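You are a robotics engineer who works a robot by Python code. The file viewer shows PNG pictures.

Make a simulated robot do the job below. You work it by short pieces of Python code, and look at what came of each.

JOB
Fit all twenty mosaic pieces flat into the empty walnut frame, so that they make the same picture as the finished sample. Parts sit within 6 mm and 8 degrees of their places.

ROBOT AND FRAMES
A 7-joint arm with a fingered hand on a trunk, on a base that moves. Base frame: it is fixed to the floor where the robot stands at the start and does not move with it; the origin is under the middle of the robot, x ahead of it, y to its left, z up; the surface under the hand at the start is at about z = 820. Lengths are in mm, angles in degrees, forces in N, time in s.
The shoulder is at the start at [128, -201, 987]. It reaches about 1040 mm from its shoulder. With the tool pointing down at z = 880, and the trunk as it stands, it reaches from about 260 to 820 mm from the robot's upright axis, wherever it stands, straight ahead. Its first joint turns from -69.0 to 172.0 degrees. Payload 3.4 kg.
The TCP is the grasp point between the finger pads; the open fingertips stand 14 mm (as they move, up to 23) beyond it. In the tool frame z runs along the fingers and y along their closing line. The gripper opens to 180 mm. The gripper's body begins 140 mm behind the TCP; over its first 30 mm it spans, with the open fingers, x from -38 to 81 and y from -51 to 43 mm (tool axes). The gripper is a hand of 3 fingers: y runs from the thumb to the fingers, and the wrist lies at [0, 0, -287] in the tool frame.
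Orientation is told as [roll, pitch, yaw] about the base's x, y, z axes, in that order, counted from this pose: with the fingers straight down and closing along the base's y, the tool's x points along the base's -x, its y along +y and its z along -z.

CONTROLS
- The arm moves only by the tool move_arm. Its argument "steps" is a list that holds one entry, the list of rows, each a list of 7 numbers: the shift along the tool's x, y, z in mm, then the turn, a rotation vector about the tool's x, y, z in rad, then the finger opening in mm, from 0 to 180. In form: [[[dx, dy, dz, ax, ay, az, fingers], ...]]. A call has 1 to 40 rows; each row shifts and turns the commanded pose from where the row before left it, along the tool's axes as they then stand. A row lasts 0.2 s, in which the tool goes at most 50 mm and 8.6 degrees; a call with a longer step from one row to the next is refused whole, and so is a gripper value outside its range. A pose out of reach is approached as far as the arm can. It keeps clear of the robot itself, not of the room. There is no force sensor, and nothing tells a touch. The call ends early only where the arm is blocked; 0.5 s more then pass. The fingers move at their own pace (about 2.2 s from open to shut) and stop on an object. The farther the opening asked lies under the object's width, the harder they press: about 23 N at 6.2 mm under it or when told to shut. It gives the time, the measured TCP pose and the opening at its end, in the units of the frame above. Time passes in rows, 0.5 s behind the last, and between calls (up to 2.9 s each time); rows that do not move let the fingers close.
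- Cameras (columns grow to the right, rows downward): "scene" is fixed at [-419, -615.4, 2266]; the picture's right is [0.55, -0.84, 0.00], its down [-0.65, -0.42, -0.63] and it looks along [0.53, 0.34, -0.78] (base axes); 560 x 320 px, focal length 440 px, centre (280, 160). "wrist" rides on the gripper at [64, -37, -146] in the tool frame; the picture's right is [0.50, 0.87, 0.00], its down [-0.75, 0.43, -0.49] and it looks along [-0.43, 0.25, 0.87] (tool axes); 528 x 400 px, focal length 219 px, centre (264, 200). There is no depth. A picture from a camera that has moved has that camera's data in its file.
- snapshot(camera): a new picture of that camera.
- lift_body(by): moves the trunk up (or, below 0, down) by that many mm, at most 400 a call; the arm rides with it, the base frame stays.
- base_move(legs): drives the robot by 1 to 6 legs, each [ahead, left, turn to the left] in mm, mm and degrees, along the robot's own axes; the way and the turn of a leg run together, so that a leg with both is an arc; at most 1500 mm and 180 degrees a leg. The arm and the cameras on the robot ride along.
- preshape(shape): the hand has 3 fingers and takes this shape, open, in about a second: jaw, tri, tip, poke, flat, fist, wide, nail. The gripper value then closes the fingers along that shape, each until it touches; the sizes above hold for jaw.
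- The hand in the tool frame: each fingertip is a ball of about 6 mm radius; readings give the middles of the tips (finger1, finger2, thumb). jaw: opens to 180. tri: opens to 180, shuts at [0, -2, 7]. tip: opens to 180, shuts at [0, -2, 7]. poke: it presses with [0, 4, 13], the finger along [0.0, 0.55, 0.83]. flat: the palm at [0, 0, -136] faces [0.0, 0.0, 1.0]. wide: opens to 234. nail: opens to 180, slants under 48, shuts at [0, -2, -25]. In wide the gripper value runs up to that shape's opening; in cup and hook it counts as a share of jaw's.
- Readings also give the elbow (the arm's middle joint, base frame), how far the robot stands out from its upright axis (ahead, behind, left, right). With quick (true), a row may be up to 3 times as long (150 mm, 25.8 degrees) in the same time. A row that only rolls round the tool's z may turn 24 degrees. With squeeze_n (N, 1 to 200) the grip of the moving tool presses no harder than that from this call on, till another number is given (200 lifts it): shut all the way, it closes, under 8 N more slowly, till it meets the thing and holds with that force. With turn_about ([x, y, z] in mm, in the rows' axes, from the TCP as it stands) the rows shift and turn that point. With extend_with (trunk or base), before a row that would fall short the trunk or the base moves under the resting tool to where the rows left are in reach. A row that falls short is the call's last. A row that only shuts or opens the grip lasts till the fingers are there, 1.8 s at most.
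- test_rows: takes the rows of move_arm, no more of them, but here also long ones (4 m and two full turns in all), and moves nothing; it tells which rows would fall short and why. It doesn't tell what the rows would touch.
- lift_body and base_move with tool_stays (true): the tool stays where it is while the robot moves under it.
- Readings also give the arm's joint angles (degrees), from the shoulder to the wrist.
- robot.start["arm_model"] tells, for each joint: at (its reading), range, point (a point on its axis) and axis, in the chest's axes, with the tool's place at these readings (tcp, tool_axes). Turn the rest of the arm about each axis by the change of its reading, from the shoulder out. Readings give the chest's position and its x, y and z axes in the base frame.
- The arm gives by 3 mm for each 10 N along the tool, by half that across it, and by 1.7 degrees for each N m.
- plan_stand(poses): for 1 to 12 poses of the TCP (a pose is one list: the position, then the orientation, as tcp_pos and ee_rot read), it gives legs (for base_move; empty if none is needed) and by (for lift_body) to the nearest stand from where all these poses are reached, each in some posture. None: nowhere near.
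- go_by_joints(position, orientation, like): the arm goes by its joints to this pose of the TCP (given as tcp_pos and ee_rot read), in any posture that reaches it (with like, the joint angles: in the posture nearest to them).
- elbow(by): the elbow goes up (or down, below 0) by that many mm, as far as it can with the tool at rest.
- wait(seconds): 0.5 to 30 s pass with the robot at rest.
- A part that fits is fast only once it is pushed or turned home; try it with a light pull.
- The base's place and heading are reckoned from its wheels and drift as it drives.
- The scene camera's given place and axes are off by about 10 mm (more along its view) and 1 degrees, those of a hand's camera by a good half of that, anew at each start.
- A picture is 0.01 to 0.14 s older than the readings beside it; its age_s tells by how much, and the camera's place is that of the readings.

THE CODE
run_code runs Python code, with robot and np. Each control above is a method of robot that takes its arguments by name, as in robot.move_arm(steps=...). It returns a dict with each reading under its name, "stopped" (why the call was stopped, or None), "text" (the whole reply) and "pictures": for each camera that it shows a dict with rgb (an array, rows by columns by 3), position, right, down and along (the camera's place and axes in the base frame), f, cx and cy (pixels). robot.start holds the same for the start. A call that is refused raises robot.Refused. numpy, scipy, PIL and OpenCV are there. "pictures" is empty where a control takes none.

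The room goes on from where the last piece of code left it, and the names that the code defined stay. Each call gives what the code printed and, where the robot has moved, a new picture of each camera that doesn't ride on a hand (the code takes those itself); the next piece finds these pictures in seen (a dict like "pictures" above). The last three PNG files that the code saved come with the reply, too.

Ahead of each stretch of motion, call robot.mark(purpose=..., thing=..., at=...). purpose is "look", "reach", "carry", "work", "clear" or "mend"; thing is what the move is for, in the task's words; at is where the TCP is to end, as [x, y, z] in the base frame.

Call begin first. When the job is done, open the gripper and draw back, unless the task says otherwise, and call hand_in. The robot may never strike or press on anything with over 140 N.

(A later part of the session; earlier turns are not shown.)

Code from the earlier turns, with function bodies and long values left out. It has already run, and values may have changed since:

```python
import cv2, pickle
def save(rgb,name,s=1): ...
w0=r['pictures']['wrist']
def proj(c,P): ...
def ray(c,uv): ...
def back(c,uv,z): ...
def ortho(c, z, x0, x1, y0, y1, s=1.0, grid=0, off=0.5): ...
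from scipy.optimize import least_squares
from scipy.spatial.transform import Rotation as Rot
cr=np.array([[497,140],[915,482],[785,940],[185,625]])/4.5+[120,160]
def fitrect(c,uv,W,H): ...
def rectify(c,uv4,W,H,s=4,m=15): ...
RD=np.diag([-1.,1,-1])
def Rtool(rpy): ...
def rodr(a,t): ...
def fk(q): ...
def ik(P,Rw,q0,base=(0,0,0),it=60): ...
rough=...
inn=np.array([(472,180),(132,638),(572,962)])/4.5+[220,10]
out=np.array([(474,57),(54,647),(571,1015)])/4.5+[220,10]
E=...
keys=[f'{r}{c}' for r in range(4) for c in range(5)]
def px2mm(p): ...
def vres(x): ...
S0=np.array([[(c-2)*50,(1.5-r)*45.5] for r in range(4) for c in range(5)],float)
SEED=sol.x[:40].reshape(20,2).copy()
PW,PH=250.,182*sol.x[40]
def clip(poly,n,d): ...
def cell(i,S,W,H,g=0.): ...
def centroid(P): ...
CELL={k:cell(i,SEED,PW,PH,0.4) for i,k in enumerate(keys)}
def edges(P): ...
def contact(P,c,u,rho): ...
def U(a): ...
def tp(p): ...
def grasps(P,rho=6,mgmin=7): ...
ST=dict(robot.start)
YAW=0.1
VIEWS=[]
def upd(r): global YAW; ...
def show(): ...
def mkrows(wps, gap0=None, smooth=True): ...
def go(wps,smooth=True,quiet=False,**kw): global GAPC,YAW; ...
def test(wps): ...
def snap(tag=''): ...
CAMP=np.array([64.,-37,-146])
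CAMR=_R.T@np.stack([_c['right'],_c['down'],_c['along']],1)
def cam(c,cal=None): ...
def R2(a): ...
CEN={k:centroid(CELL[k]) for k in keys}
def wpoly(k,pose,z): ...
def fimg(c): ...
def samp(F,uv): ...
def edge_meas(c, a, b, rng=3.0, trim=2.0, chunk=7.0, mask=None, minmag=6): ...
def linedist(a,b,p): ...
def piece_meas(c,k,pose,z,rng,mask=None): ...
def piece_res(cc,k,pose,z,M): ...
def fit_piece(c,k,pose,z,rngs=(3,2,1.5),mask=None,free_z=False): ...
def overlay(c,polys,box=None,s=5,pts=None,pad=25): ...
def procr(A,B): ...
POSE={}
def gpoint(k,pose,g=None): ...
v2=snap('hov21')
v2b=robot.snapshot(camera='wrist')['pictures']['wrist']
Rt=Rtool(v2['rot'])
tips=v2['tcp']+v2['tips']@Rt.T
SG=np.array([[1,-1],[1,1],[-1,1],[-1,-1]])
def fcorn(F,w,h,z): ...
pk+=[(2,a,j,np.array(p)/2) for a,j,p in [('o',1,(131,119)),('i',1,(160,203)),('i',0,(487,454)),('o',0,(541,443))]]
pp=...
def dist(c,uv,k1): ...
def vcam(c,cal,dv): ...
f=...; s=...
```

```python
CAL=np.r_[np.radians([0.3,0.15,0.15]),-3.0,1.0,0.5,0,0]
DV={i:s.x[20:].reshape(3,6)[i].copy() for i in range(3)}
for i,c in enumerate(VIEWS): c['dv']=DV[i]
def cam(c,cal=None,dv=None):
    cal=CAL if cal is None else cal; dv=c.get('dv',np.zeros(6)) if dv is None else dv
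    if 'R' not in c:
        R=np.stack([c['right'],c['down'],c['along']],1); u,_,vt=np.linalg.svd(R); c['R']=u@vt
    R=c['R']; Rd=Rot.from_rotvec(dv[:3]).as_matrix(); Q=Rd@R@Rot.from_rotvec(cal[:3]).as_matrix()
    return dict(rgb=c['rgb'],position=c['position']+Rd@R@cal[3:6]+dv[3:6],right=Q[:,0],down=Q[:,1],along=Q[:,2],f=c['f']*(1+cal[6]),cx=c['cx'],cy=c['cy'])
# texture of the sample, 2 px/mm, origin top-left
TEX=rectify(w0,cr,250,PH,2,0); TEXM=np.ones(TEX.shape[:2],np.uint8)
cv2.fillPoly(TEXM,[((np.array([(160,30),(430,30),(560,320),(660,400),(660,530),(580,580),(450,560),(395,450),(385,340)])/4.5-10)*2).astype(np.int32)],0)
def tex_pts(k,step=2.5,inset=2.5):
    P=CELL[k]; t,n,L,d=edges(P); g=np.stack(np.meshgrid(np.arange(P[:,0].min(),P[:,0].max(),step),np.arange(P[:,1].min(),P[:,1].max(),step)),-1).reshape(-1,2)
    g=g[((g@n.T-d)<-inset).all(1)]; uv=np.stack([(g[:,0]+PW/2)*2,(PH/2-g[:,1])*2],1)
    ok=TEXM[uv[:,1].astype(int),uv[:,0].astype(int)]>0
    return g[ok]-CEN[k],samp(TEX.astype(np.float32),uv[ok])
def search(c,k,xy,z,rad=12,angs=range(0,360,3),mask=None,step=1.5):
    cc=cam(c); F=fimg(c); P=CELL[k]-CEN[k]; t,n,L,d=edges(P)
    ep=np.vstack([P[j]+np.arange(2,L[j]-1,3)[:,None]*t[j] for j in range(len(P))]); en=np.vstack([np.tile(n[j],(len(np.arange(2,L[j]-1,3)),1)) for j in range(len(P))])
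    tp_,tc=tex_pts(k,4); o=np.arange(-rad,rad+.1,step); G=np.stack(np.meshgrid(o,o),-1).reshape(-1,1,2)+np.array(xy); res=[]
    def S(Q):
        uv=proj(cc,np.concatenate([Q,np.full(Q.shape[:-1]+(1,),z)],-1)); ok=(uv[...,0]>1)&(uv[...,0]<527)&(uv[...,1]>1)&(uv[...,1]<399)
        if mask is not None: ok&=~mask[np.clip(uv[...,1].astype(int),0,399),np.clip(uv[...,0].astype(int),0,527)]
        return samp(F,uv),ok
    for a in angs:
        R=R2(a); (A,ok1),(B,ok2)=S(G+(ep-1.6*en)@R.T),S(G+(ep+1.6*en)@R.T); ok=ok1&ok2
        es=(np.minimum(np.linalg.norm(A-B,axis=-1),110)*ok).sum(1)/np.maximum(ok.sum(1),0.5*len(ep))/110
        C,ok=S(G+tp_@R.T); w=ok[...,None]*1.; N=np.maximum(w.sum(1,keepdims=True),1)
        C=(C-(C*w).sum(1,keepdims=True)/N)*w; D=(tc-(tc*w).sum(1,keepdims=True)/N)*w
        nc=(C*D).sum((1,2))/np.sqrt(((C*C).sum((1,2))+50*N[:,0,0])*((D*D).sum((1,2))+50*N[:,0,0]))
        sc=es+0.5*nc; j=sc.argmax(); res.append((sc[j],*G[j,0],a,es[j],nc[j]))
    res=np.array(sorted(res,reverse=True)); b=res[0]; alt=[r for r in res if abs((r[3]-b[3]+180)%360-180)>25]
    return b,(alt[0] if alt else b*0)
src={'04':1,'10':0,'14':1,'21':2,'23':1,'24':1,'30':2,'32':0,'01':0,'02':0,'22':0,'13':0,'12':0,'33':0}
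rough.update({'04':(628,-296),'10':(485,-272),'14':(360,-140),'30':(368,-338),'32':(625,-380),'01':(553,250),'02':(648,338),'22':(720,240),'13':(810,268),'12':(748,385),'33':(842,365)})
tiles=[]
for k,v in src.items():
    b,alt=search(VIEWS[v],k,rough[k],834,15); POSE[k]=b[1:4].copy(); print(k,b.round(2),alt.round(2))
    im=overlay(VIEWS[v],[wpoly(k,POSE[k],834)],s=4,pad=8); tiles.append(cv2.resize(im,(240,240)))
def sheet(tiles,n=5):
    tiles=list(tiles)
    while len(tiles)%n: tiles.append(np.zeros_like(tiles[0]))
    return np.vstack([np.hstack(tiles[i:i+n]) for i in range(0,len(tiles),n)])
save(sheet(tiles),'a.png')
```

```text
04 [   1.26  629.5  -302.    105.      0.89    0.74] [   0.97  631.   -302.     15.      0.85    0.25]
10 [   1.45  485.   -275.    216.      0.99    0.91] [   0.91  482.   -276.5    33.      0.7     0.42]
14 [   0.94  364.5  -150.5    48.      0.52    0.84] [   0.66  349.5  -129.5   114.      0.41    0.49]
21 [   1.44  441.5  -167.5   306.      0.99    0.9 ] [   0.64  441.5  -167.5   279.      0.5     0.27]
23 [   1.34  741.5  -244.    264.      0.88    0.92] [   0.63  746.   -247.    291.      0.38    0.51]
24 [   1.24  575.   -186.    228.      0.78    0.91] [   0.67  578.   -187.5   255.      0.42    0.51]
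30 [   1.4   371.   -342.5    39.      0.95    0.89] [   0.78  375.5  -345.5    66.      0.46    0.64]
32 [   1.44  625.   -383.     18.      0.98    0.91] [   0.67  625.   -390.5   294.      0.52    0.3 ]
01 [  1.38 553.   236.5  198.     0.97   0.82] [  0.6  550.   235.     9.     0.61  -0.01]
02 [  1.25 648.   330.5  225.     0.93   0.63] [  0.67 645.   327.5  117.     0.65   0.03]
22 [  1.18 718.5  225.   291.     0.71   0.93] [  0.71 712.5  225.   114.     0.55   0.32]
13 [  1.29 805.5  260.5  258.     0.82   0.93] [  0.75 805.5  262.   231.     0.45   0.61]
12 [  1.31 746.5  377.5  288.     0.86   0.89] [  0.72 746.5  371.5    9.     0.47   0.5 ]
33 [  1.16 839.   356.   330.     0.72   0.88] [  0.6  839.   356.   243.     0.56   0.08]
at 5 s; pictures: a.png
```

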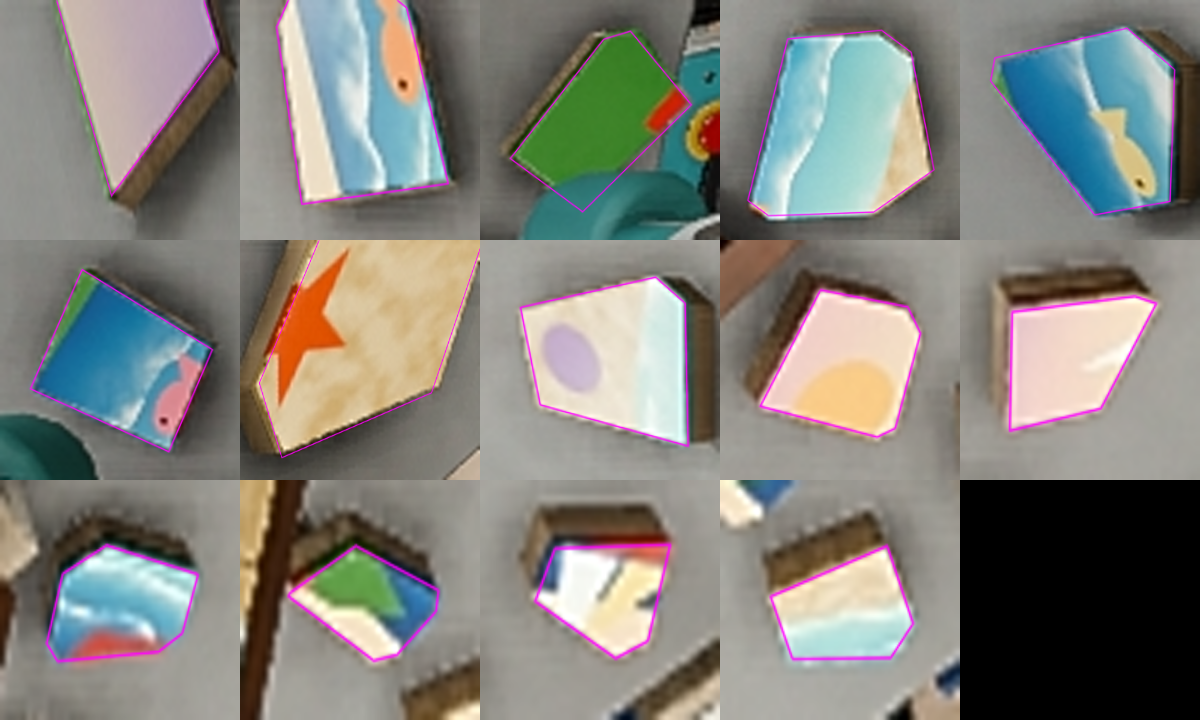

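```python
from scipy.sparse import lil_matrix
G=dict(F=np.array([521.,31,-97.5]),fi=np.array([255.5,190.]),fo=np.array([303.,231.5]),zr=831.,zf=825.,zt=820.,zp=834.,g=0.4,bias=0.,S=SEED.copy(),P=np.array([PW,PH]),Hs=np.zeros(8))
def fmask(c):
    if 'mask' in c: return c['mask']
    m=np.zeros((400,528),np.uint8); cc=dict(position=CAMP+CAMR@CAL[3:6],right=CAMR[:,0],down=CAMR[:,1],along=CAMR[:,2],f=218.9,cx=264,cy=200)
    T=c['tips']; gap=c['gap']; ku=np.interp(gap,[0,45,71,123,180],[150,118,100,66,77])
    I=lambda p:(int(p[0]),int(p[1]))
    for i,sgn in((2,-1),(0,1)):
        t=T[i]; u=np.r_[t[:2]/np.linalg.norm(t[:2]),0]; K=np.array([268+sgn*(268-ku),177])
        for dr,dz,rad in((0,0,8),(6,-6,12.5),(12,-14,13.5),(18,-24,9)):
            p=t+u*dr+[0,0,dz]; cv2.circle(m,I(proj(cc,p)),int(rad*219/((p-cc['position'])@cc['along'])*(1.1 if gap<100 else 1.3))+1,1,-1)
        cv2.line(m,I(proj(cc,t+u*18+[0,0,-24])),I(K),1,44)
        cv2.fillPoly(m,[np.array([K+[-38,-18],K+[38,-18],[K[0]+38+(35 if sgn<0 else 38),400],[K[0]-38-(38 if sgn<0 else 35),400]],np.int32)],1)
    v=proj(cc,T[1])[1]; cv2.fillPoly(m,[np.array([(263,v-9),(274,v-9),(285,v+4),(289,400),(251,400),(252,v+4)],np.int32)],1)
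    c['mask']=m>0; return c['mask']
WN=np.array([[1.,0],[0,1],[-1,0],[0,-1]])
def rebuild():
    global CELL,EID,PW,PH,SEED
    SEED=G['S']; PW,PH=G['P']; EID={}
    for i,k in enumerate(keys):
        P=cell(i,SEED,PW,PH,G['g']); CELL[k]=P; t,n,L,d=edges(P); ids=[]
        for j in range(len(P)):
            N=np.vstack([(SEED-SEED[i])/np.maximum(np.linalg.norm(SEED-SEED[i],axis=1),1e-9)[:,None],WN]); D=np.r_[((SEED+SEED[i])/2*N[:20]).sum(1),PW/2,PH/2,PW/2,PH/2]-G['g']
            ids.append(int((np.linalg.norm(N-n[j],axis=1)*50+abs(D-d[j])).argmin()))
        EID[k]=ids
rebuild()
def meas_seg(c,A,B,n3,rng,mask,chunk=9,minmag=6):
    # 3D segment A-B with outward normal n3 -> (u,v,px per mm)
    cc=cam(c); out=[]
    if min((A-cc['position'])@cc['along'],(B-cc['position'])@cc['along'])<30: 
        s=np.linspace(0,1,50)[:,None]; Q=A+(B-A)*s; Q=Q[(Q-cc['position'])@cc['along']>30]
        if len(Q)<2: return out
        A,B=Q[0],Q[-1]
    a,b=proj(cc,A),proj(cc,B)
    for p,g,s_ in edge_meas(c,a,b,rng,chunk=chunk,mask=mask,minmag=minmag):
        X=back(cc,p,A[2]); out.append((*p,abs(linedist(a,b,proj(cc,X+n3))-linedist(a,b,p))))
    return out
def wallpx(cc,A,B,h):
    m=(A+B)/2; return abs(linedist(proj(cc,A*.55+B*.45),proj(cc,A*.45+B*.55),proj(cc,m-[0,0,h])))
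def meas_piece(c,k,pose,z,rng,mask,bottom=False):
    cc=cam(c); W=wpoly(k,pose,z); t,n,L,d=edges(W[:,:2]); out=[]
    for j in range(len(W)):
        A,B=W[j],W[(j+1)%len(W)]; n3=np.r_[n[j],0]
        if ((A+B)/2-cc['position'])@cc['along']<40: continue
        out+=[(EID[k][j],0,*m) for m in meas_seg(c,A,B,n3,rng,mask)]
        if bottom and (cc['position']-A)@n3>0 and wallpx(cc,A,B,14)>5:
            dz=[0,0,z-G['zt']]; out+=[(EID[k][j],1,*m) for m in meas_seg(c,A-dz,B-dz,n3,rng,mask)]
    return out
def meas_frame(c,rng,mask,kinds=(0,1,2,3)):
    cc=cam(c); out=[]
    # kind 0 inner top,1 inner floor,2 outer top,3 outer bottom
    for kind in kinds:
        W=fcorn(G['F'],*(G['fi'] if kind<2 else G['fo']),[G['zr'],G['zf'],G['zr'],G['zt']][kind])
        for j in range(4):
            A,B=W[j],W[(j+1)%4]; n3=np.r_[R2(G['F'][2])@WN[j],0]; side=(cc['position']-A)@n3
            vis=side<0 if kind<2 else side>0
            for s0,s1 in((0,.25),(.25,.5),(.5,.75),(.75,1)):
                a,b=A+(B-A)*s0,A+(B-A)*s1
                if min((a-cc['position'])@cc['along'],(b-cc['position'])@cc['along'])<40: continue
                wp=wallpx(cc,a,b,G['zr']-G['zf'] if kind<2 else G['zr']-G['zt'])
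                if vis and wp<2.2: continue
                if not vis and kind!=2: continue
                out+=[(j,kind,*m) for m in meas_seg(c,a,b,n3,min(rng,max(1.2,wp*0.6)) if vis else rng,mask,chunk=14,minmag=4)]
    return out
OBS={0:['21','10','23','24','32','01','02','22','13','12','33'],1:['21','23','24','14','04','10'],2:['21','14','24','10','30']}
def ba(vids,rng,free_shape=True,free_cal=True,verbose=True):
    global CAL
    inst=sorted({k for v in vids for k in OBS[v]}); MP=[];MF=[]
    for a,v in enumerate(vids):
        c=VIEWS[v]; m=fmask(c)
        for k in OBS[v]: MP+=[(a,inst.index(k),keys.index(k[:2]),*r) for r in meas_piece(c,k[:2],POSE[k],G['zp'],rng,m,True)]
        if not c.get('noframe'): MF+=[(a,*r) for r in meas_frame(c,rng,m|c.get('occ',False))]
    MP=np.array(MP);MF=np.array(MF); names=['F','fi','fo','zr','zf','zt','zp','g','bias','S','P','Hs']
    x0=np.r_[CAL[:7],np.concatenate([np.ravel(G[n]) for n in names]),np.concatenate([VIEWS[v].get('dv',np.zeros(6)) for v in vids]),np.concatenate([POSE[k] for k in inst])]
    def unpack(x):
        g={};i=7
        for n in names:
            sz=np.size(G[n]); g[n]=x[i:i+sz].reshape(np.shape(G[n])) if np.ndim(G[n]) else x[i]; i+=sz
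        return np.r_[x[:7],0],g,x[i:i+6*len(vids)].reshape(-1,6),x[i+6*len(vids):].reshape(-1,3)
    CE=np.array([CEN[k] for k in keys]); SE=np.array([(keys.index(a),keys.index(b),*(px2mm(p)/[125,91])) for (a,b),pts in E.items() for p in pts])
    def f(x,parts=False):
        cal,g,dv,ps=unpack(x); cs=[cam(VIEWS[v],cal,dv[a]) for a,v in enumerate(vids)]
        C={k:np.array([c[k] for c in cs]) for k in('position','right','down','along')}; ff=cs[0]['f']
        def bp(a,uv,z):
            d=C['along'][a]+(uv[:,:1]-264)/ff*C['right'][a]+(uv[:,1:]-200)/ff*C['down'][a]; return (C['position'][a]+d*((z-C['position'][a,2])/d[:,2])[:,None])[:,:2]
        def loc(X,p):
            d=X-p[...,:2]; an=np.radians(p[...,2]); return np.stack([np.cos(an)*d[:,0]+np.sin(an)*d[:,1],-np.sin(an)*d[:,0]+np.cos(an)*d[:,1]],1)
        a,ii,ci,e,bt=MP[:,:5].astype(int).T; Q=loc(bp(a,MP[:,5:7],np.where(bt,g['zt'],g['zp'])),ps[ii])+CE[ci]
        S=g['S']; ee=np.minimum(e,19); N=S[ee]-S[ci]; N=N/np.maximum(np.linalg.norm(N,axis=1),1e-9)[:,None]; D=((S[ee]+S[ci])/2*N).sum(1); w=e>=20
        N[w]=WN[e[w]-20]; D[w]=g['P'][(e[w]-20)%2]/2
        r1=(((Q*N).sum(1)-D+g['g'])*MP[:,7]-g['bias']*(1-bt))/np.where(bt,0.6,0.25)
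        a,j,kd=MF[:,:3].astype(int).T; Q=loc(bp(a,MF[:,3:5],np.array([g['zr'],g['zf'],g['zr'],g['zt']])[kd]),g['F'])
        r2=((Q*WN[j]).sum(1)-np.where(kd<2,g['fi'][j%2],g['fo'][j%2])/2)*MF[:,5]/np.array([.3,.4,.3,.5])[kd]
        h=g['Hs']; q=SE[:,2:]; q=q+np.stack([h[0]+h[1]*q[:,0]+h[2]*q[:,1]+h[3]*q[:,0]*q[:,1],h[4]+h[5]*q[:,0]+h[6]*q[:,1]+h[7]*q[:,0]*q[:,1]],1)/100; q=q*g['P']/2
        A,B=S[SE[:,0].astype(int)],S[SE[:,1].astype(int)]; N=(B-A)/np.linalg.norm(B-A,axis=1)[:,None]; r3=((q-(A+B)/2)*N).sum(1)/0.45
        pr=np.r_[(cal[:3]-np.radians([0.2,0.1,0.1]))/np.radians([.6,.4,.3]),cal[3:6]/3.5,cal[6]/0.002,(dv/[.0035,.0035,.0035,1,1,1]).ravel(),h/0.5,(g['S']-S0).ravel()/30,g['bias']/0.3,(g['g']-0.4)/0.5,(g['fo'][0]-g['fi'][0]-g['fo'][1]+g['fi'][1])/5]
        if parts: return r1,r2,r3,pr
        rob=lambda r: np.sign(r)*np.sqrt(4*np.log1p(r*r/4))
        return np.r_[rob(r1),rob(r2),r3,pr]
    s=least_squares(f,x0,x_scale='jac',max_nfev=25); cal,g,dv,ps=unpack(s.x); CAL=cal; G.update(g)
    for a,v in enumerate(vids): VIEWS[v]['dv']=dv[a].copy()
    for i,k in enumerate(inst): POSE[k]=ps[i].copy()
    rebuild(); r1,r2,r3,pr=f(s.x,True)
    if verbose:
        sd=np.sqrt(np.diag(np.linalg.pinv(s.jac.T@s.jac))); _,gs,_,_=unpack(sd)
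        print('n',len(r1),len(r2),'med',np.median(abs(r1)).round(2),np.median(abs(r2)).round(2),r3.std().round(2),'cal',np.degrees(CAL[:3]).round(2),CAL[3:7].round(3),'sd',np.degrees(sd[:3]).round(2),sd[3:6].round(2))
        print({n:(np.round(G[n],2).tolist(),np.round(gs[n],2).tolist()) for n in names if n not in('S','Hs')})
    return MP,MF
for rng in (4,3,2,1.5): MP,MF=ba([0,1,2],rng)
for c in VIEWS: print((c['dv']*[57.3,57.3,57.3,1,1,1]).round(2))
for a,nm in((1,'a.png'),(2,'b.png')):
    c=VIEWS[a]; cm=dict(c); cm['rgb']=(c['rgb']*np.where(fmask(c),0.6,1)[...,None]).astype(np.uint8)
    save(overlay(cm,[wpoly(k,POSE[k],G['zp']) for k in OBS[a]],box=[0,0,528,400],s=2.5,pts=np.vstack([MP[MP[:,0]==a][:,5:7],MF[MF[:,0]==a][:,3:5]])),nm)
```

```text
n 253 113 med 0.36 0.19 0.88 cal [ 0.29 -0.17  0.03] [-3.041  1.744  1.033  0.   ] sd [0.14 0.2  0.28] [1.1  1.97 3.1 ]
{'F': ([521.5, 25.59, -97.59], [1.73, 2.17, 0.34]), 'fi': ([249.2, 184.21], [2.27, 1.59]), 'fo': ([291.53, 226.01], [2.52, 1.92]), 'zr': (843.31, 4.27), 'zf': (834.67, 4.32), 'zt': (824.93, 4.35), 'zp': (838.61, 4.28), 'g': (0.89, 0.27), 'bias': (0.0, 0.08), 'P': ([251.33, 182.16], [3.39, 2.71])}
code16:106: RuntimeWarning: invalid value encountered in sqrt
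  sd=np.sqrt(np.diag(np.linalg.pinv(s.jac.T@s.jac))); _,gs,_,_=unpack(sd)
n 248 154 med 0.36 0.23 0.87 cal [ 0.31 -0.24  0.01] [-2.696  1.414  0.841  0.001] sd [0.14 0.2  0.28] [1.09 1.96 3.1 ]
{'F': ([521.57, 24.87, -97.58], [1.71, 2.13, 0.34]), 'fi': ([248.89, 183.89], [2.15, 1.57]), 'fo': ([291.24, 225.94], [2.5, 1.91]), 'zr': (843.06, 4.26), 'zf': (834.55, 4.31), 'zt': (824.63, 4.35), 'zp': (838.18, 4.28), 'g': (0.77, 0.27), 'bias': (0.04, 0.08), 'P': ([249.55, 181.12], [3.35, 2.69])}
n 253 156 med 0.32 0.24 0.85 cal [ 0.3  -0.25  0.01] [-2.517  1.254  0.749  0.001] sd [0.14 0.2  0.28] [1.09 1.96 3.1 ]
{'F': ([521.53, 25.21, -97.58], [1.7, 2.13, 0.34]), 'fi': ([249.34, 184.35], [2.15, 1.57]), 'fo': ([291.88, 226.48], [2.5, 1.91]), 'zr': (842.37, 4.26), 'zf': (833.83, 4.31), 'zt': (823.8, 4.35), 'zp': (837.46, 4.27), 'g': (0.8, 0.27), 'bias': (0.02, 0.08), 'P': ([250.87, 182.22], [3.35, 2.7])}
n 251 157 med 0.31 0.24 0.85 cal [ 0.3  -0.25  0.01] [-2.458  1.198  0.716  0.001] sd [0.14 0.2  0.28] [1.09 1.96 3.1 ]
{'F': ([521.53, 25.37, -97.58], [1.7, 2.13, 0.34]), 'fi': ([249.62, 184.59], [2.15, 1.57]), 'fo': ([292.2, 226.77], [2.5, 1.91]), 'zr': (842.02, 4.26), 'zf': (833.47, 4.31), 'zt': (823.42, 4.35), 'zp': (837.12, 4.27), 'g': (0.78, 0.26), 'bias': (0.06, 0.08), 'P': ([250.5, 181.97], [3.34, 2.69])}
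[-0.11  0.04 -0.03 -0.07 -0.61 -0.59]
[ 0.05 -0.03 -0.01 -0.17  0.88 -0.29]
[ 0.02  0.01  0.04  0.24 -0.27  0.88]
at 5 s; pictures: a.png, b.png
```

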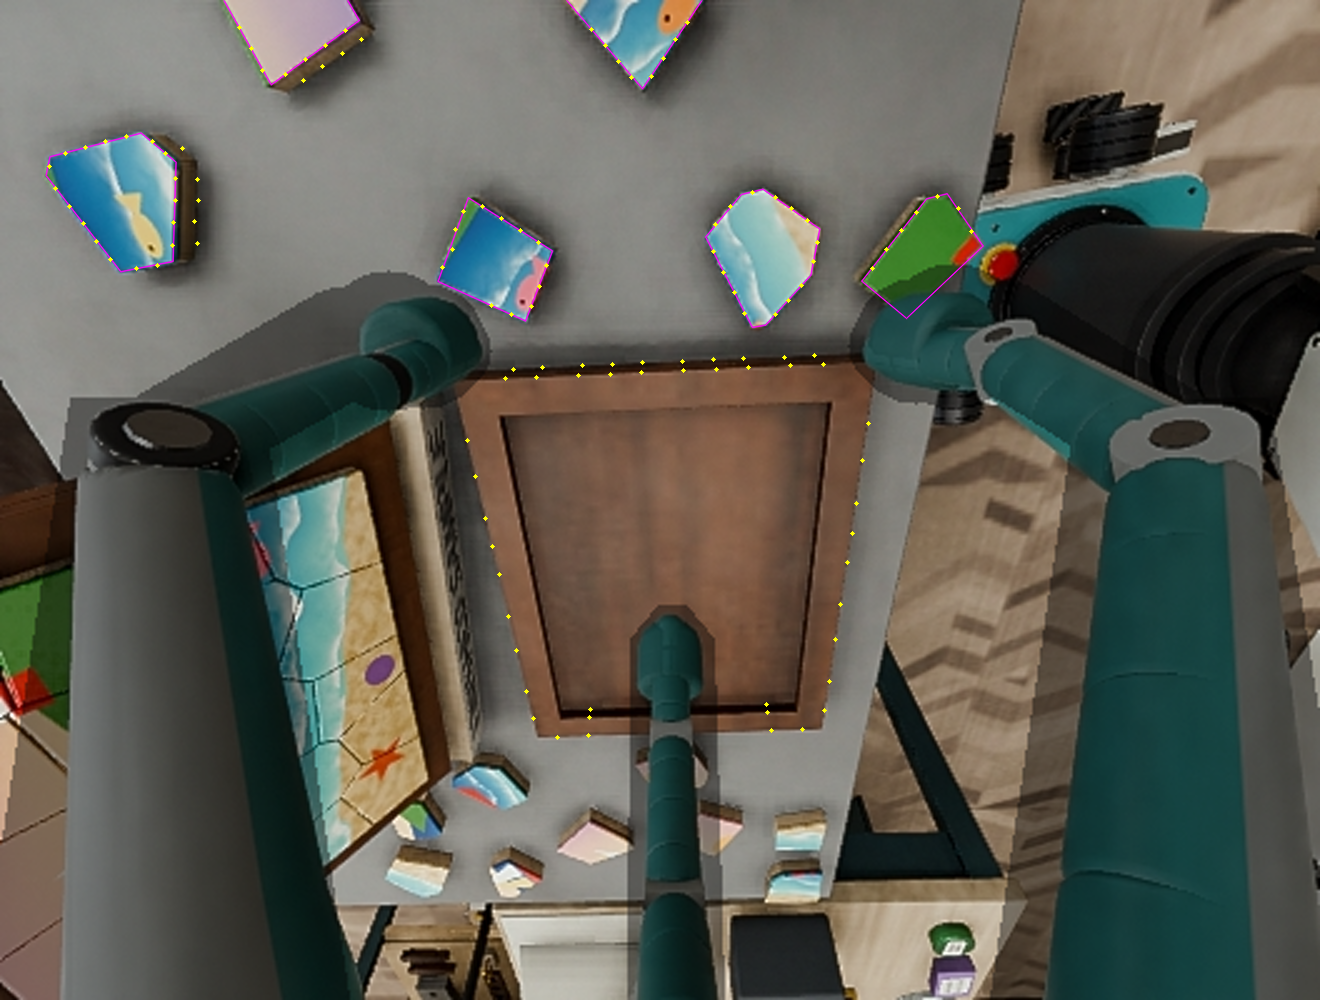

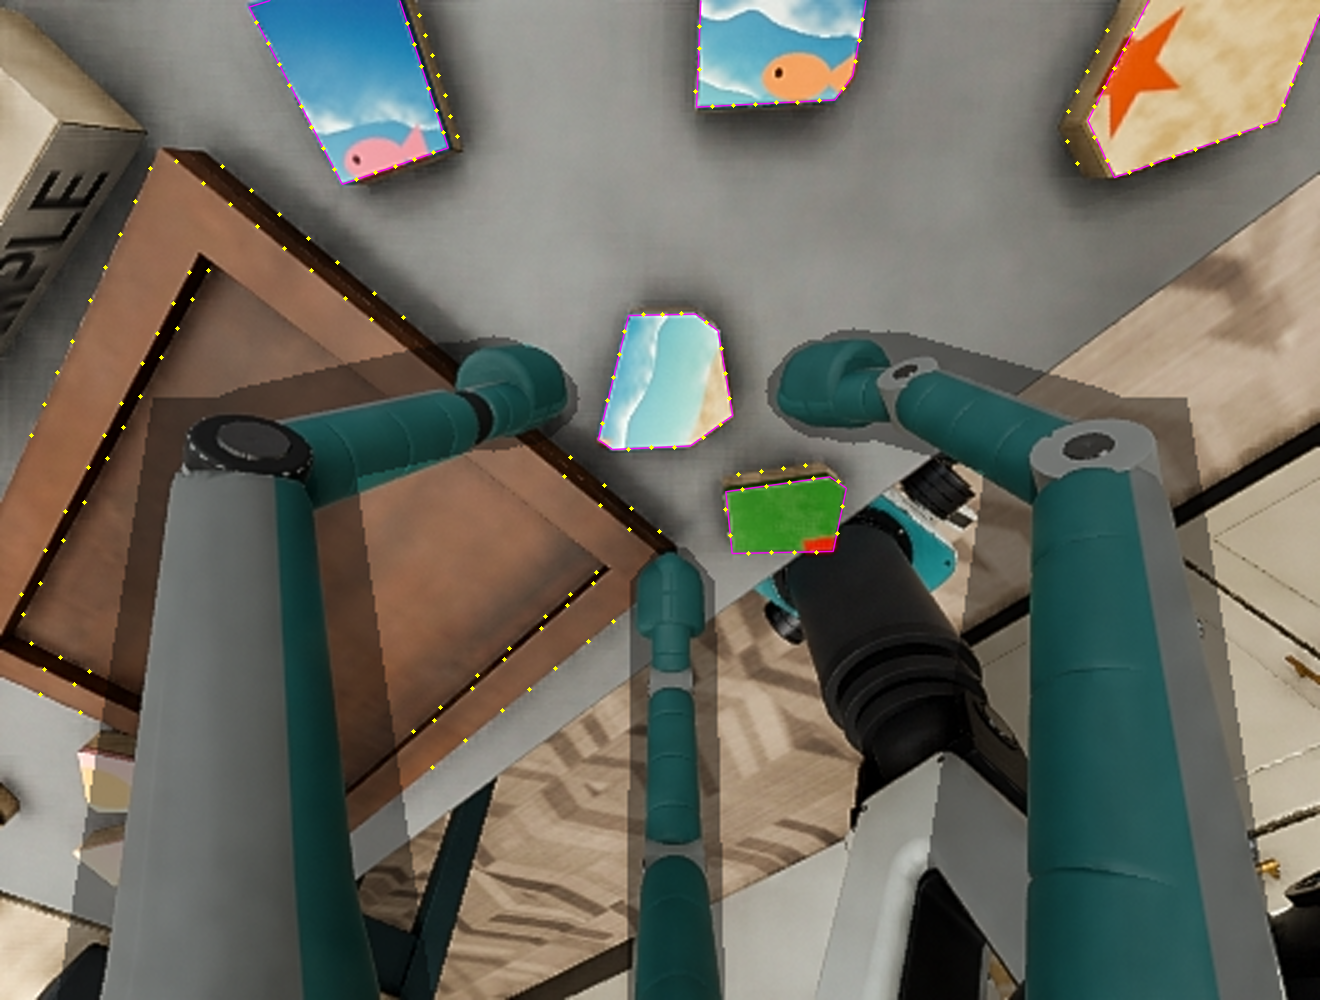

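```python
def tcam(): 
    Q=CAMR@Rot.from_rotvec(CAL[:3]).as_matrix()
    return dict(position=CAMP+CAMR@CAL[3:6],right=Q[:,0],down=Q[:,1],along=Q[:,2],f=218.9,cx=264,cy=200)
tiles=[]
for c in VIEWS[:3]:
    uv=proj(tcam(),c['tips'])
    for i,off in((2,(-55,-40)),(1,(-40,-20)),(0,(-20,-40))):
        x0,y0=(uv[i]+off).astype(int); im=cv2.resize(c['rgb'][y0:y0+72,x0:x0+80],None,fx=5.5,fy=5.5,interpolation=cv2.INTER_CUBIC)
        im=(255*(im/255.)**0.75).astype(np.uint8)
        p=((uv[i]-[x0,y0])*5.5).astype(int); r=6*219/((c['tips'][i]-tcam()['position'])@tcam()['along'])*5.5
        cv2.circle(im,(int(p[0]),int(p[1])),int(r),(255,255,0),1); tiles.append(im)
save(sheet(tiles,3),'a.png')
```

```text
at 5 s; pictures: a.png
```

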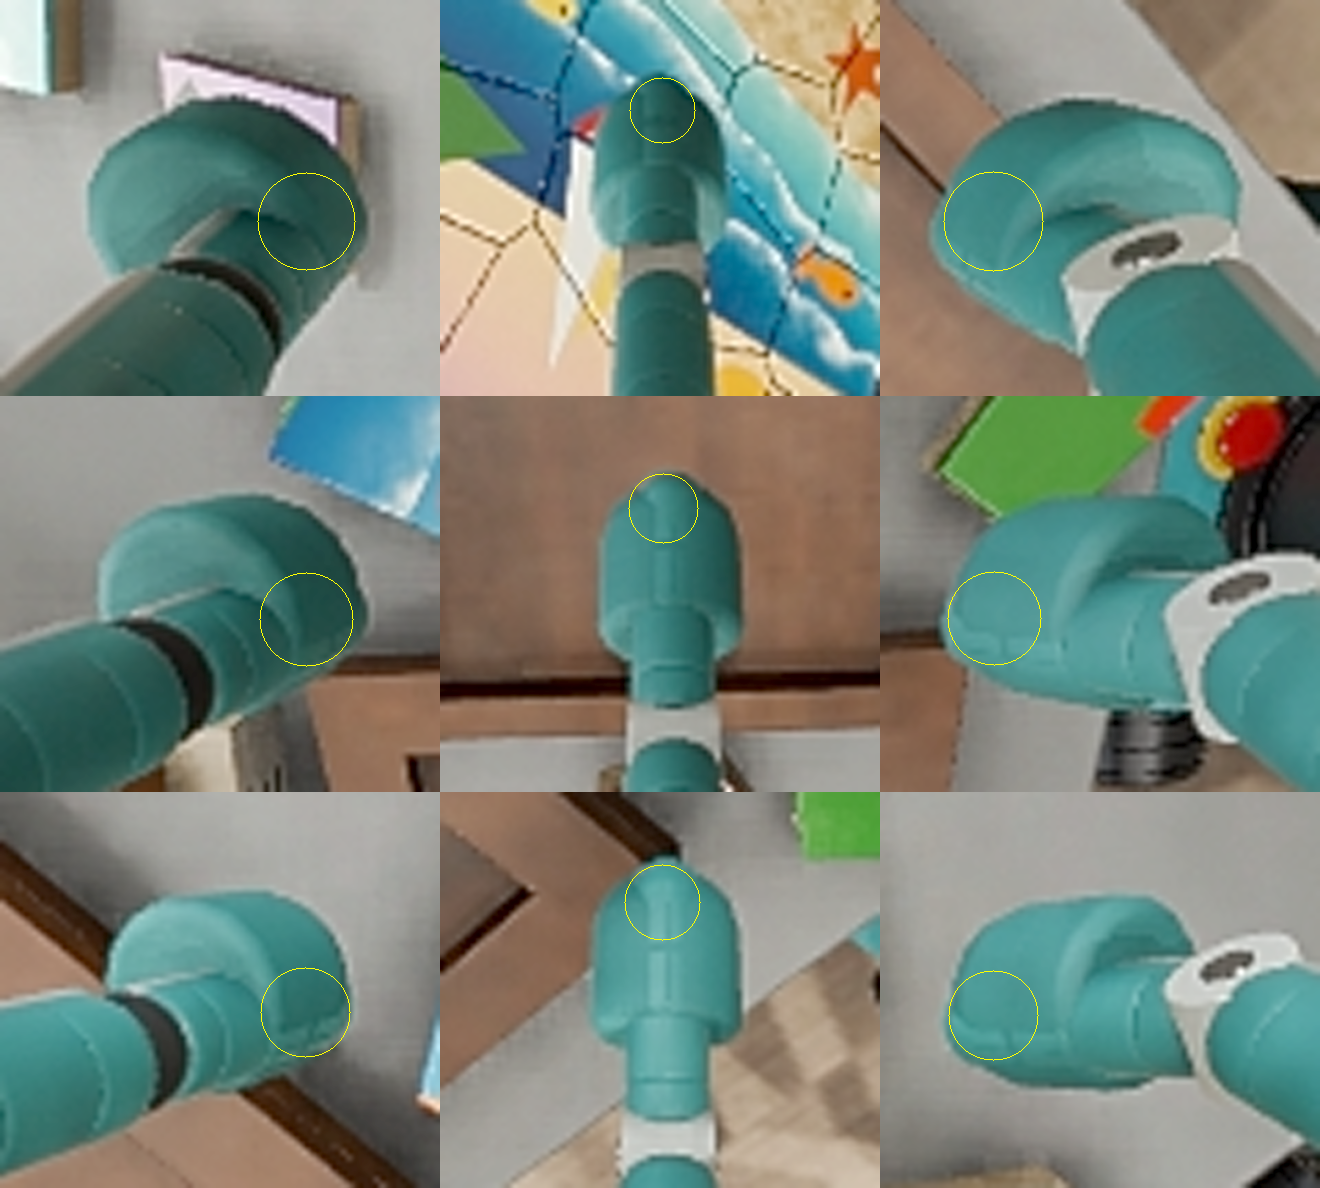

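```python
tc=tcam()
dat=[((1147,252),(660,262),(930,348)),((1240,587-396),(662,722-396),(942,346)),((1228,965-792),(665,1145-792),(872,356))]
for c,(pd,pb,pk_) in zip(VIEWS[:3],dat):
    uv=proj(tc,c['tips']); o1=(uv[0]+(-20,-40)).astype(int); o2=(uv[1]+(-40,-20)).astype(int)
    a=o1+(np.array(pd)-[880,0])/5.5; 
    u=np.r_[U(30),0]; lat=np.r_[U(-60),0]
    out_=[]
    for pt,hw in((a,6.5),(np.array(pk_)/2,8.5)):
        d=ray(tc,pt); t=(hw-tc['position']@lat)/(d@lat); P=tc['position']+t*d; out_.append((P@u,P[2]))
    rt=np.linalg.norm(c['tips'][:,:2],axis=1).mean()
    print(c['gap'],'tip',rt.round(1),'joints',np.round(out_,1).tolist(),'slant',np.degrees(np.arctan2(out_[0][0]-rt,7.3-out_[0][1])).round(1),'len',np.hypot(out_[0][0]-rt,7.3-out_[0][1]).round(1),
      'f2 band v',proj(tc,np.r_[U(150)*out_[0][0],out_[0][1]]).round(1),(o2+(np.array(pb)-[440,0])/5.5).round(1))
save(seen['scene']['rgb'][172:210,274:316],'b.png',24)
```

```text
180.0 tip 96.0 joints [[92.6, -31.2], [76.0, -80.7]] slant -5.1 len 38.6 f2 band v [268.2 306.8] [268.  300.6]
123.4 tip 69.1 joints [[82.1, -29.4], [77.2, -81.4]] slant 19.6 len 38.9 f2 band v [268.2 296.6] [266.4 291.3]
71.4 tip 42.2 joints [[64.1, -24.8], [69.8, -76.8]] slant 34.3 len 38.8 f2 band v [268.2 276.4] [267.9 273.2]
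at 5 s; pictures: b.png
```

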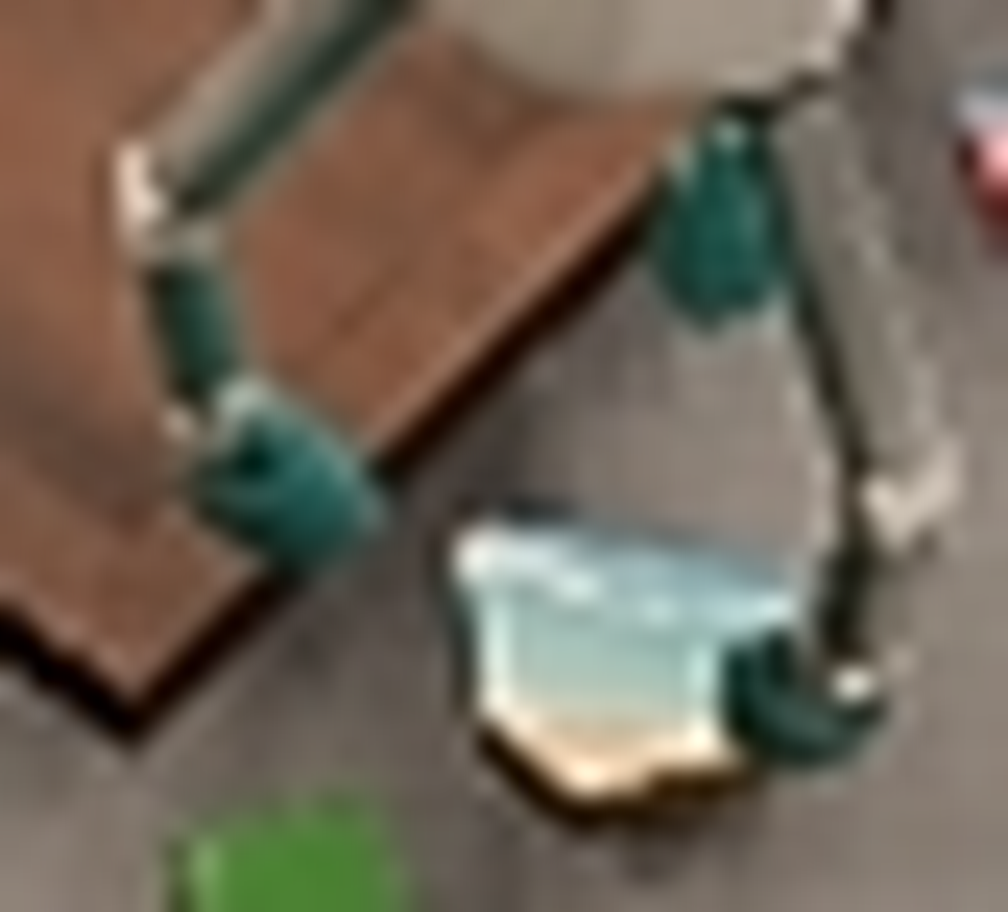

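```python
GR={k:grasps(CELL[k],6.5) for k in keys}
g=GR['21'][0]; print(g, POSE['21'])
gp=gpoint('21',POSE['21']); yw=(POSE['21'][2]+g['th']-30)%120; print(gp,yw)
def camtool(c):
    # tool pose as the picture's (fitted) camera gives it
    cc=cam(c); t=tcam(); Rt=np.stack([cc['right'],cc['down'],cc['along']],1)@np.stack([t['right'],t['down'],t['along']],1).T
    return cc['position']-Rt@t['position'],Rt
def rpy(Rt): return Rot.from_matrix(Rt@RD).as_euler('xyz',degrees=True)
def usecam(c):
    global YAW
    P,Rt=camtool(c); ST['tcp_pos']=P.tolist(); ST['ee_rot']=rpy(Rt).tolist(); y=ST['ee_rot'][2]; YAW=y+360*round((YAW-y)/360)
usecam(v2); print(ST['tcp_pos'],ST['ee_rot'])
go([(*gp,862,yw,64,16),(*gp,846,yw,64,8)]); v3=snap('low21'); OBS[3]=['21','14']
MP,MF=ba([0,1,2,3],3,verbose=False); MP,MF=ba([0,1,2,3],1.5)
print(camtool(v3)[0],rpy(camtool(v3)[1]),v3['dv'],gpoint('21',POSE['21']))
def view(a,name,box=(0,0,528,400),s=2.5,polys=None,pts=None):
    c=VIEWS[a]; save(overlay(c,polys if polys is not None else [wpoly(k[:2],POSE[k],G['zp']) for k in OBS.get(a,[])],box=list(box),s=s,pts=pts),name)
view(3,'a.png')
```

```text
{'sc': np.float64(18.15040515299154), 'th': 60, 'c': array([-56.83496101, -28.18711408]), 'r': np.float64(29.61163855207238), 'ang': array([ 15.45960501,   4.16396867, -15.94357233]), 'mg': np.float64(9.503556037349103), 'gapn': np.float64(151.40317734381594), 'off': np.float64(1.8640416642714774)} [ 442.09868725 -166.27289909  305.73809037]
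[ 441.53934372 -166.02401514] 95.7380903673199
[438.031216639409, -160.74058420079817, 894.9084890352176] [-0.24549097649034998, -0.16788588658840645, 97.24008602917796]
rows 6 err [ 1.4 -1.2  0.4] -0.1
t 6.9 tcp [442.9, -167.2, 846.4] rot [0.0, 0.3, 95.6] gap 65.8 tips [[34.4, 20.5, 6.4], [-34.2, 19.1, 6.4], [0.2, -38.4, 6.7]] q [130.0, 55.9, -86.8, 124.6, -70.8, 99.8, 64.9] stopped None
n 294 217 med 0.32 0.26 0.86 cal [ 0.28 -0.24  0.02] [-2.611  0.761  0.382  0.001] sd [0.12 0.19 0.28] [0.96 1.92 3.08]
{'F': ([521.48, 25.51, -97.58], [1.61, 1.69, 0.33]), 'fi': ([250.42, 185.06], [1.61, 1.16]), 'fo': ([292.96, 227.32], [1.86, 1.4]), 'zr': (841.41, 3.85), 'zf': (832.72, 3.87), 'zt': (822.85, 3.9), 'zp': (836.58, 3.86), 'g': (0.85, 0.25), 'bias': (0.09, 0.07), 'P': ([251.34, 182.4], [2.86, 2.35])}
[ 442.36313231 -166.97067083  847.20134762] [ 0.08943128  0.33923637 95.80063575] [-0.00000013  0.00116477  0.00023375  0.98427272  0.08037344  0.32271491] [ 441.37046367 -166.49620151]
at 7 s; pictures: scene, a.png
```

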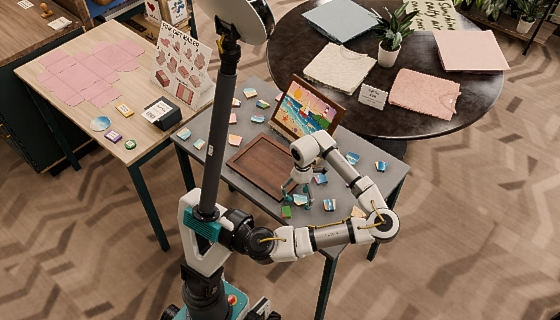

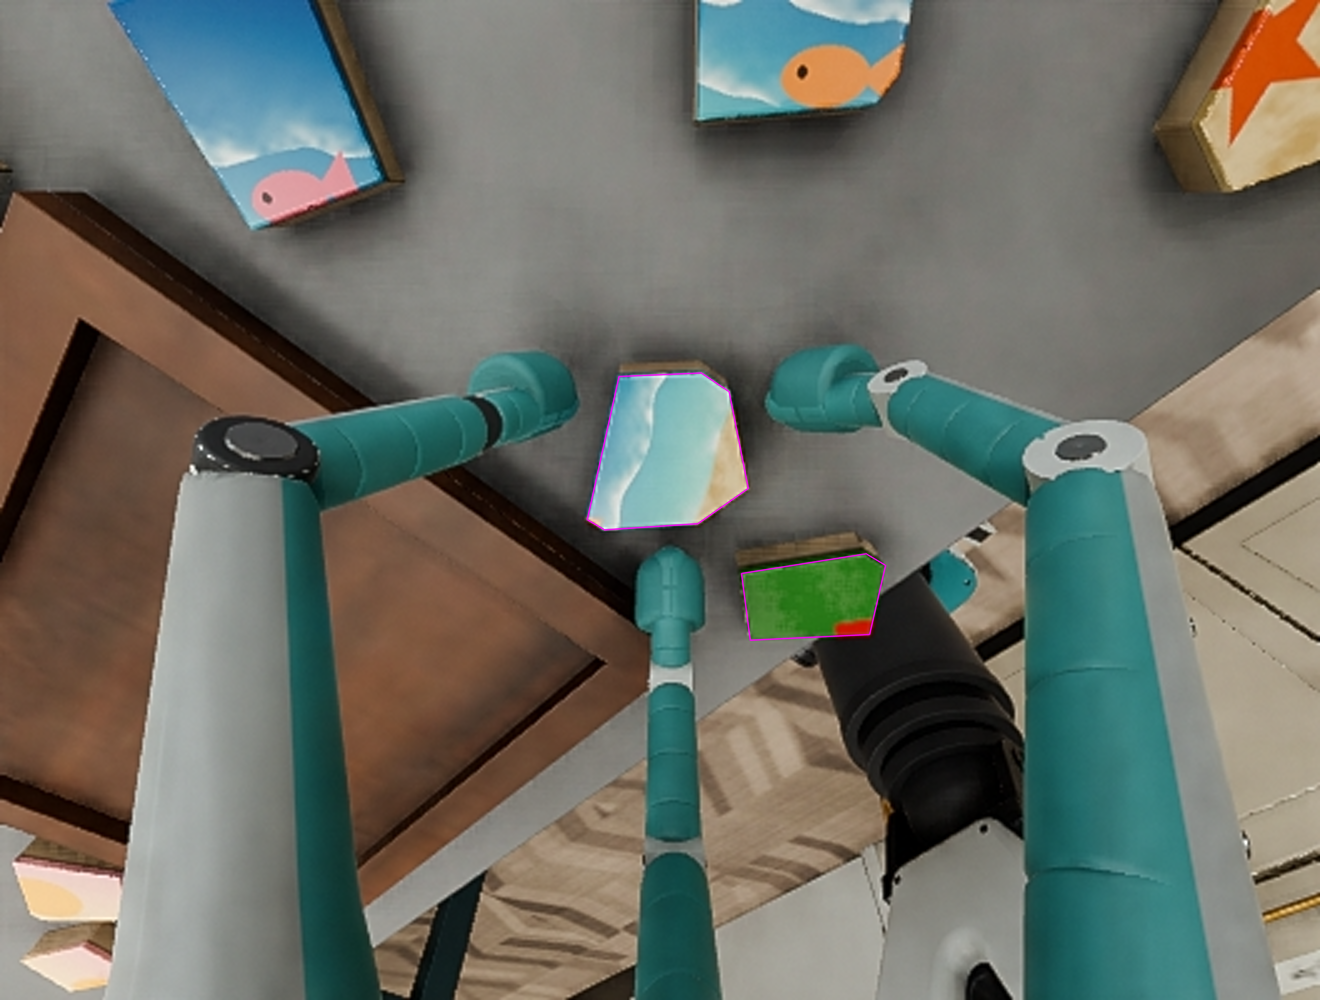

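```python
def planes_res(cc,uv,z,pose,N,D,w):
    X=back(cc,uv,z)[:,:2]; d=X-pose[:,:2]; an=np.radians(pose[:,2]); Q=np.stack([np.cos(an)*d[:,0]+np.sin(an)*d[:,1],-np.sin(an)*d[:,0]+np.cos(an)*d[:,1]],1)
    return ((Q*N).sum(1)-D)*w
def line_of(k,e):
    j=EID[k].index(int(e)); t,n,L,d=edges(CELL[k]-CEN[k]); return n[j],d[j]
ZP={}  # top height of a piece, if not on the table
def localize(c,fixed,frame=True,rngs=(3,1.8,1.3),sig=(.0035,1.),occ=None,ret=False):
    m=fmask(c) if occ is None else fmask(c)|occ
    for rng in rngs:
        rec=[]
        for k in fixed:
            z=ZP.get(k,G['zp'])
            for e,bt,u,v,w in meas_piece(c,k[:2],POSE[k],z,rng,m):
                n,d=line_of(k[:2],e); rec.append((u,v,z,*POSE[k],*n,d+G['bias']/w,w/0.25))
        if frame:
            for j,kd,u,v,w in meas_frame(c,rng,m):
                rec.append((u,v,[G['zr'],G['zf'],G['zr'],G['zt']][kd],*G['F'],*WN[j],(G['fi'] if kd<2 else G['fo'])[j%2]/2,w/[.3,.4,.3,.5][kd]))
        A=np.array(rec)
        def f(dv):
            r=planes_res(cam(c,None,dv),A[:,:2],A[:,2],A[:,3:6],A[:,6:8],A[:,8],A[:,9]); return np.r_[np.sign(r)*np.sqrt(4*np.log1p(r*r/4)),dv[:3]/sig[0],dv[3:]/sig[1]]
        s=least_squares(f,c.get('dv',np.zeros(6)),x_scale=[.003]*3+[1]*3); c['dv']=s.x
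    c['pts']=A[:,:2]
    return len(A),float(np.median(abs(s.fun[:-6])).round(2)),(s.x*[57.3,57.3,57.3,1,1,1]).round(2)
OBS[3]=['21','14','24','10','30']
usecam(v3); gp=gpoint('21',POSE['21'])
go([(*gp,837.2,95.7,64,3)]); v4=snap('touch21')
print(localize(v4,OBS[3]),camtool(v4)[0],rpy(camtool(v4)[1]))
OBS[4]=OBS[3]; view(4,'a.png',box=(150,110,390,290),s=5)
```

```text
rows 5 err [ 1.1 -0.3  0.5] -0.1
t 8.1 tcp [442.5, -166.8, 837.7] rot [0.0, 0.3, 95.6] gap 65.8 tips [[34.4, 20.5, 6.4], [-34.2, 19.1, 6.4], [0.2, -38.4, 6.7]] q [129.1, 56.0, -87.2, 125.0, -71.8, 99.1, 65.1] stopped None
(142, 0.45, array([-0.02, -0.02,  0.03,  0.4 ,  0.2 ,  0.83])) [ 442.68177605 -166.1782531   838.63734636] [ 0.02496482  0.36524609 95.77223073]
at 8 s; pictures: scene, a.png
```

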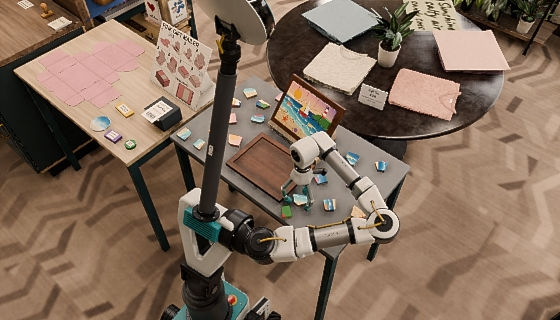

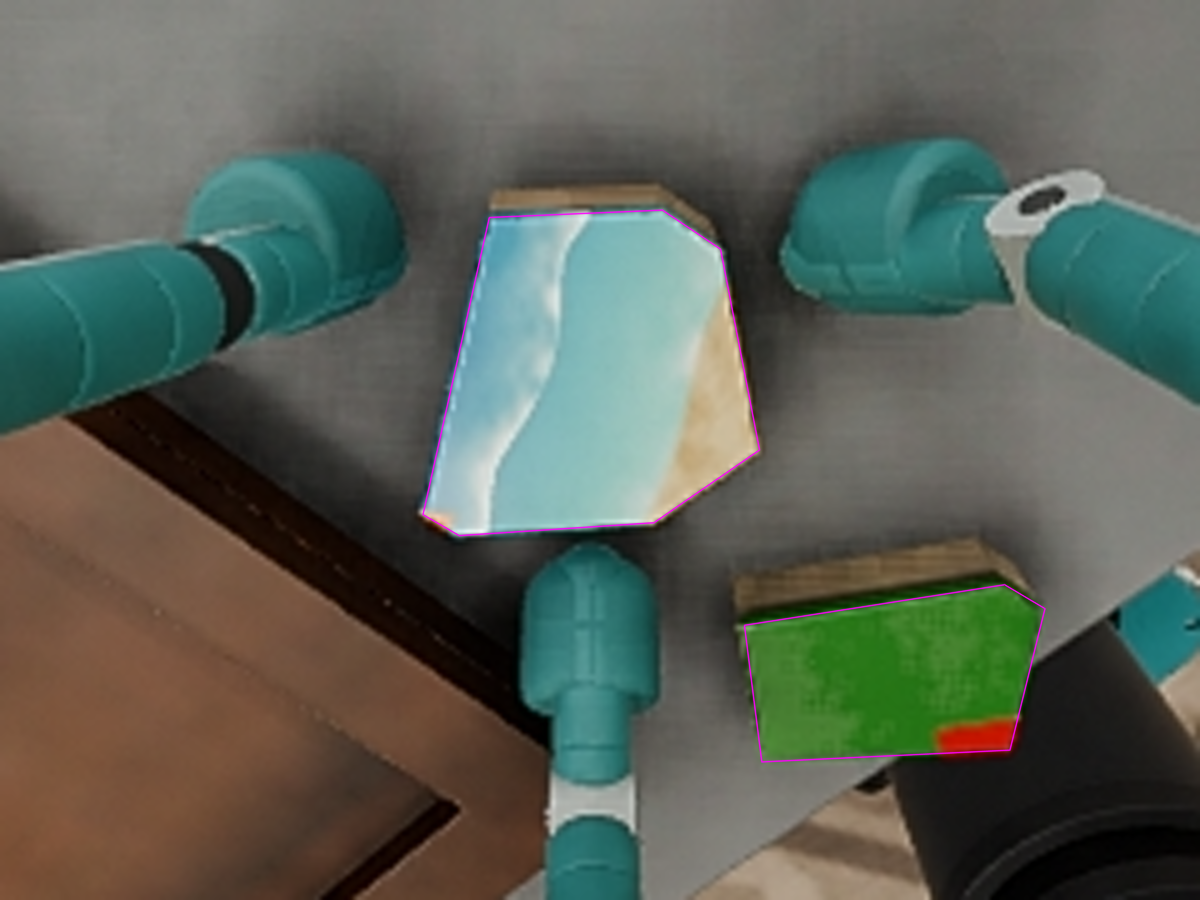

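```python
r=robot.move_arm(steps=[[[0,0,2,0,0,0,64],[0,0,2,0,0,0,64]]]); upd(r); show()
v5=snap('touch21b'); print(localize(v5,OBS[3]),camtool(v5)[0],rpy(camtool(v5)[1]))
OBS[5]=OBS[3]; view(5,'a.png',box=(150,110,390,290),s=5)
```

```text
t 8.8 tcp [442.0, -167.7, 834.4] rot [0.0, 0.3, 95.6] gap 65.8 tips [[34.4, 20.5, 6.4], [-34.2, 19.1, 6.4], [0.2, -38.4, 6.7]] q [128.7, 56.0, -87.3, 125.1, -72.2, 98.8, 65.0] stopped None
(140, 0.45, array([-0.07,  0.08,  0.03, -0.28,  0.37,  0.62])) [ 443.24632876 -166.06090092  835.09257289] [ 0.07357618  0.33446439 95.78903564]
at 9 s; pictures: scene, a.png
```

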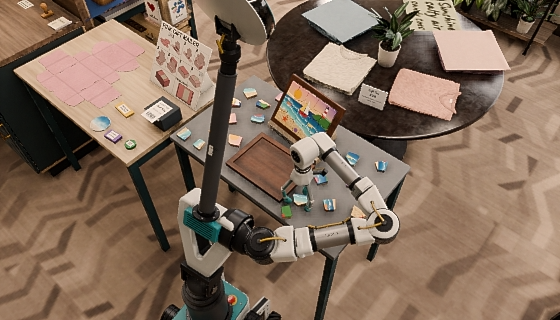

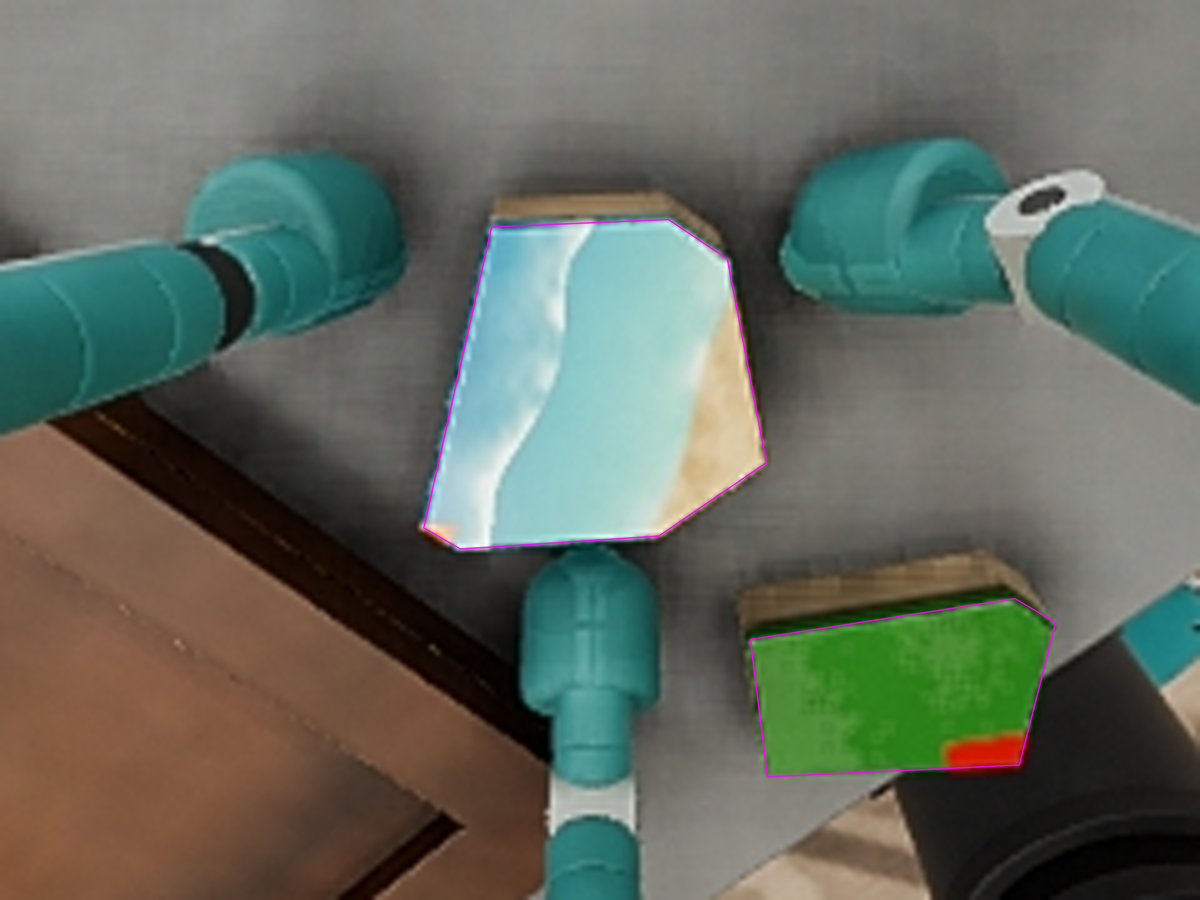

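```python
r=robot.move_arm(steps=[[[0,0,2,0,0,0,64],[0,0,2,0,0,0,64]]]); upd(r); show()
v6=snap('touch21c'); print(localize(v6,OBS[3]),camtool(v6)[0],rpy(camtool(v6)[1]))
OBS[6]=OBS[3]; view(6,'a.png',box=(150,110,390,290),s=5)
```

```text
t 9.8 tcp [443.0, -166.4, 834.1] rot [0.1, 0.1, 95.6] gap 65.4 tips [[35.4, 18.4, 6.4], [-33.0, 18.8, 6.5], [0.2, -38.4, 6.7]] q [128.4, 56.1, -87.2, 125.0, -72.3, 98.6, 64.9] stopped None
(137, 0.46, array([ 0.05,  0.13,  0.  ,  0.66, -0.04,  0.73])) [ 442.68636111 -165.15556179  834.86268142] [ 0.10274275  0.0254237  95.74089285]
at 10 s; pictures: scene, a.png
```

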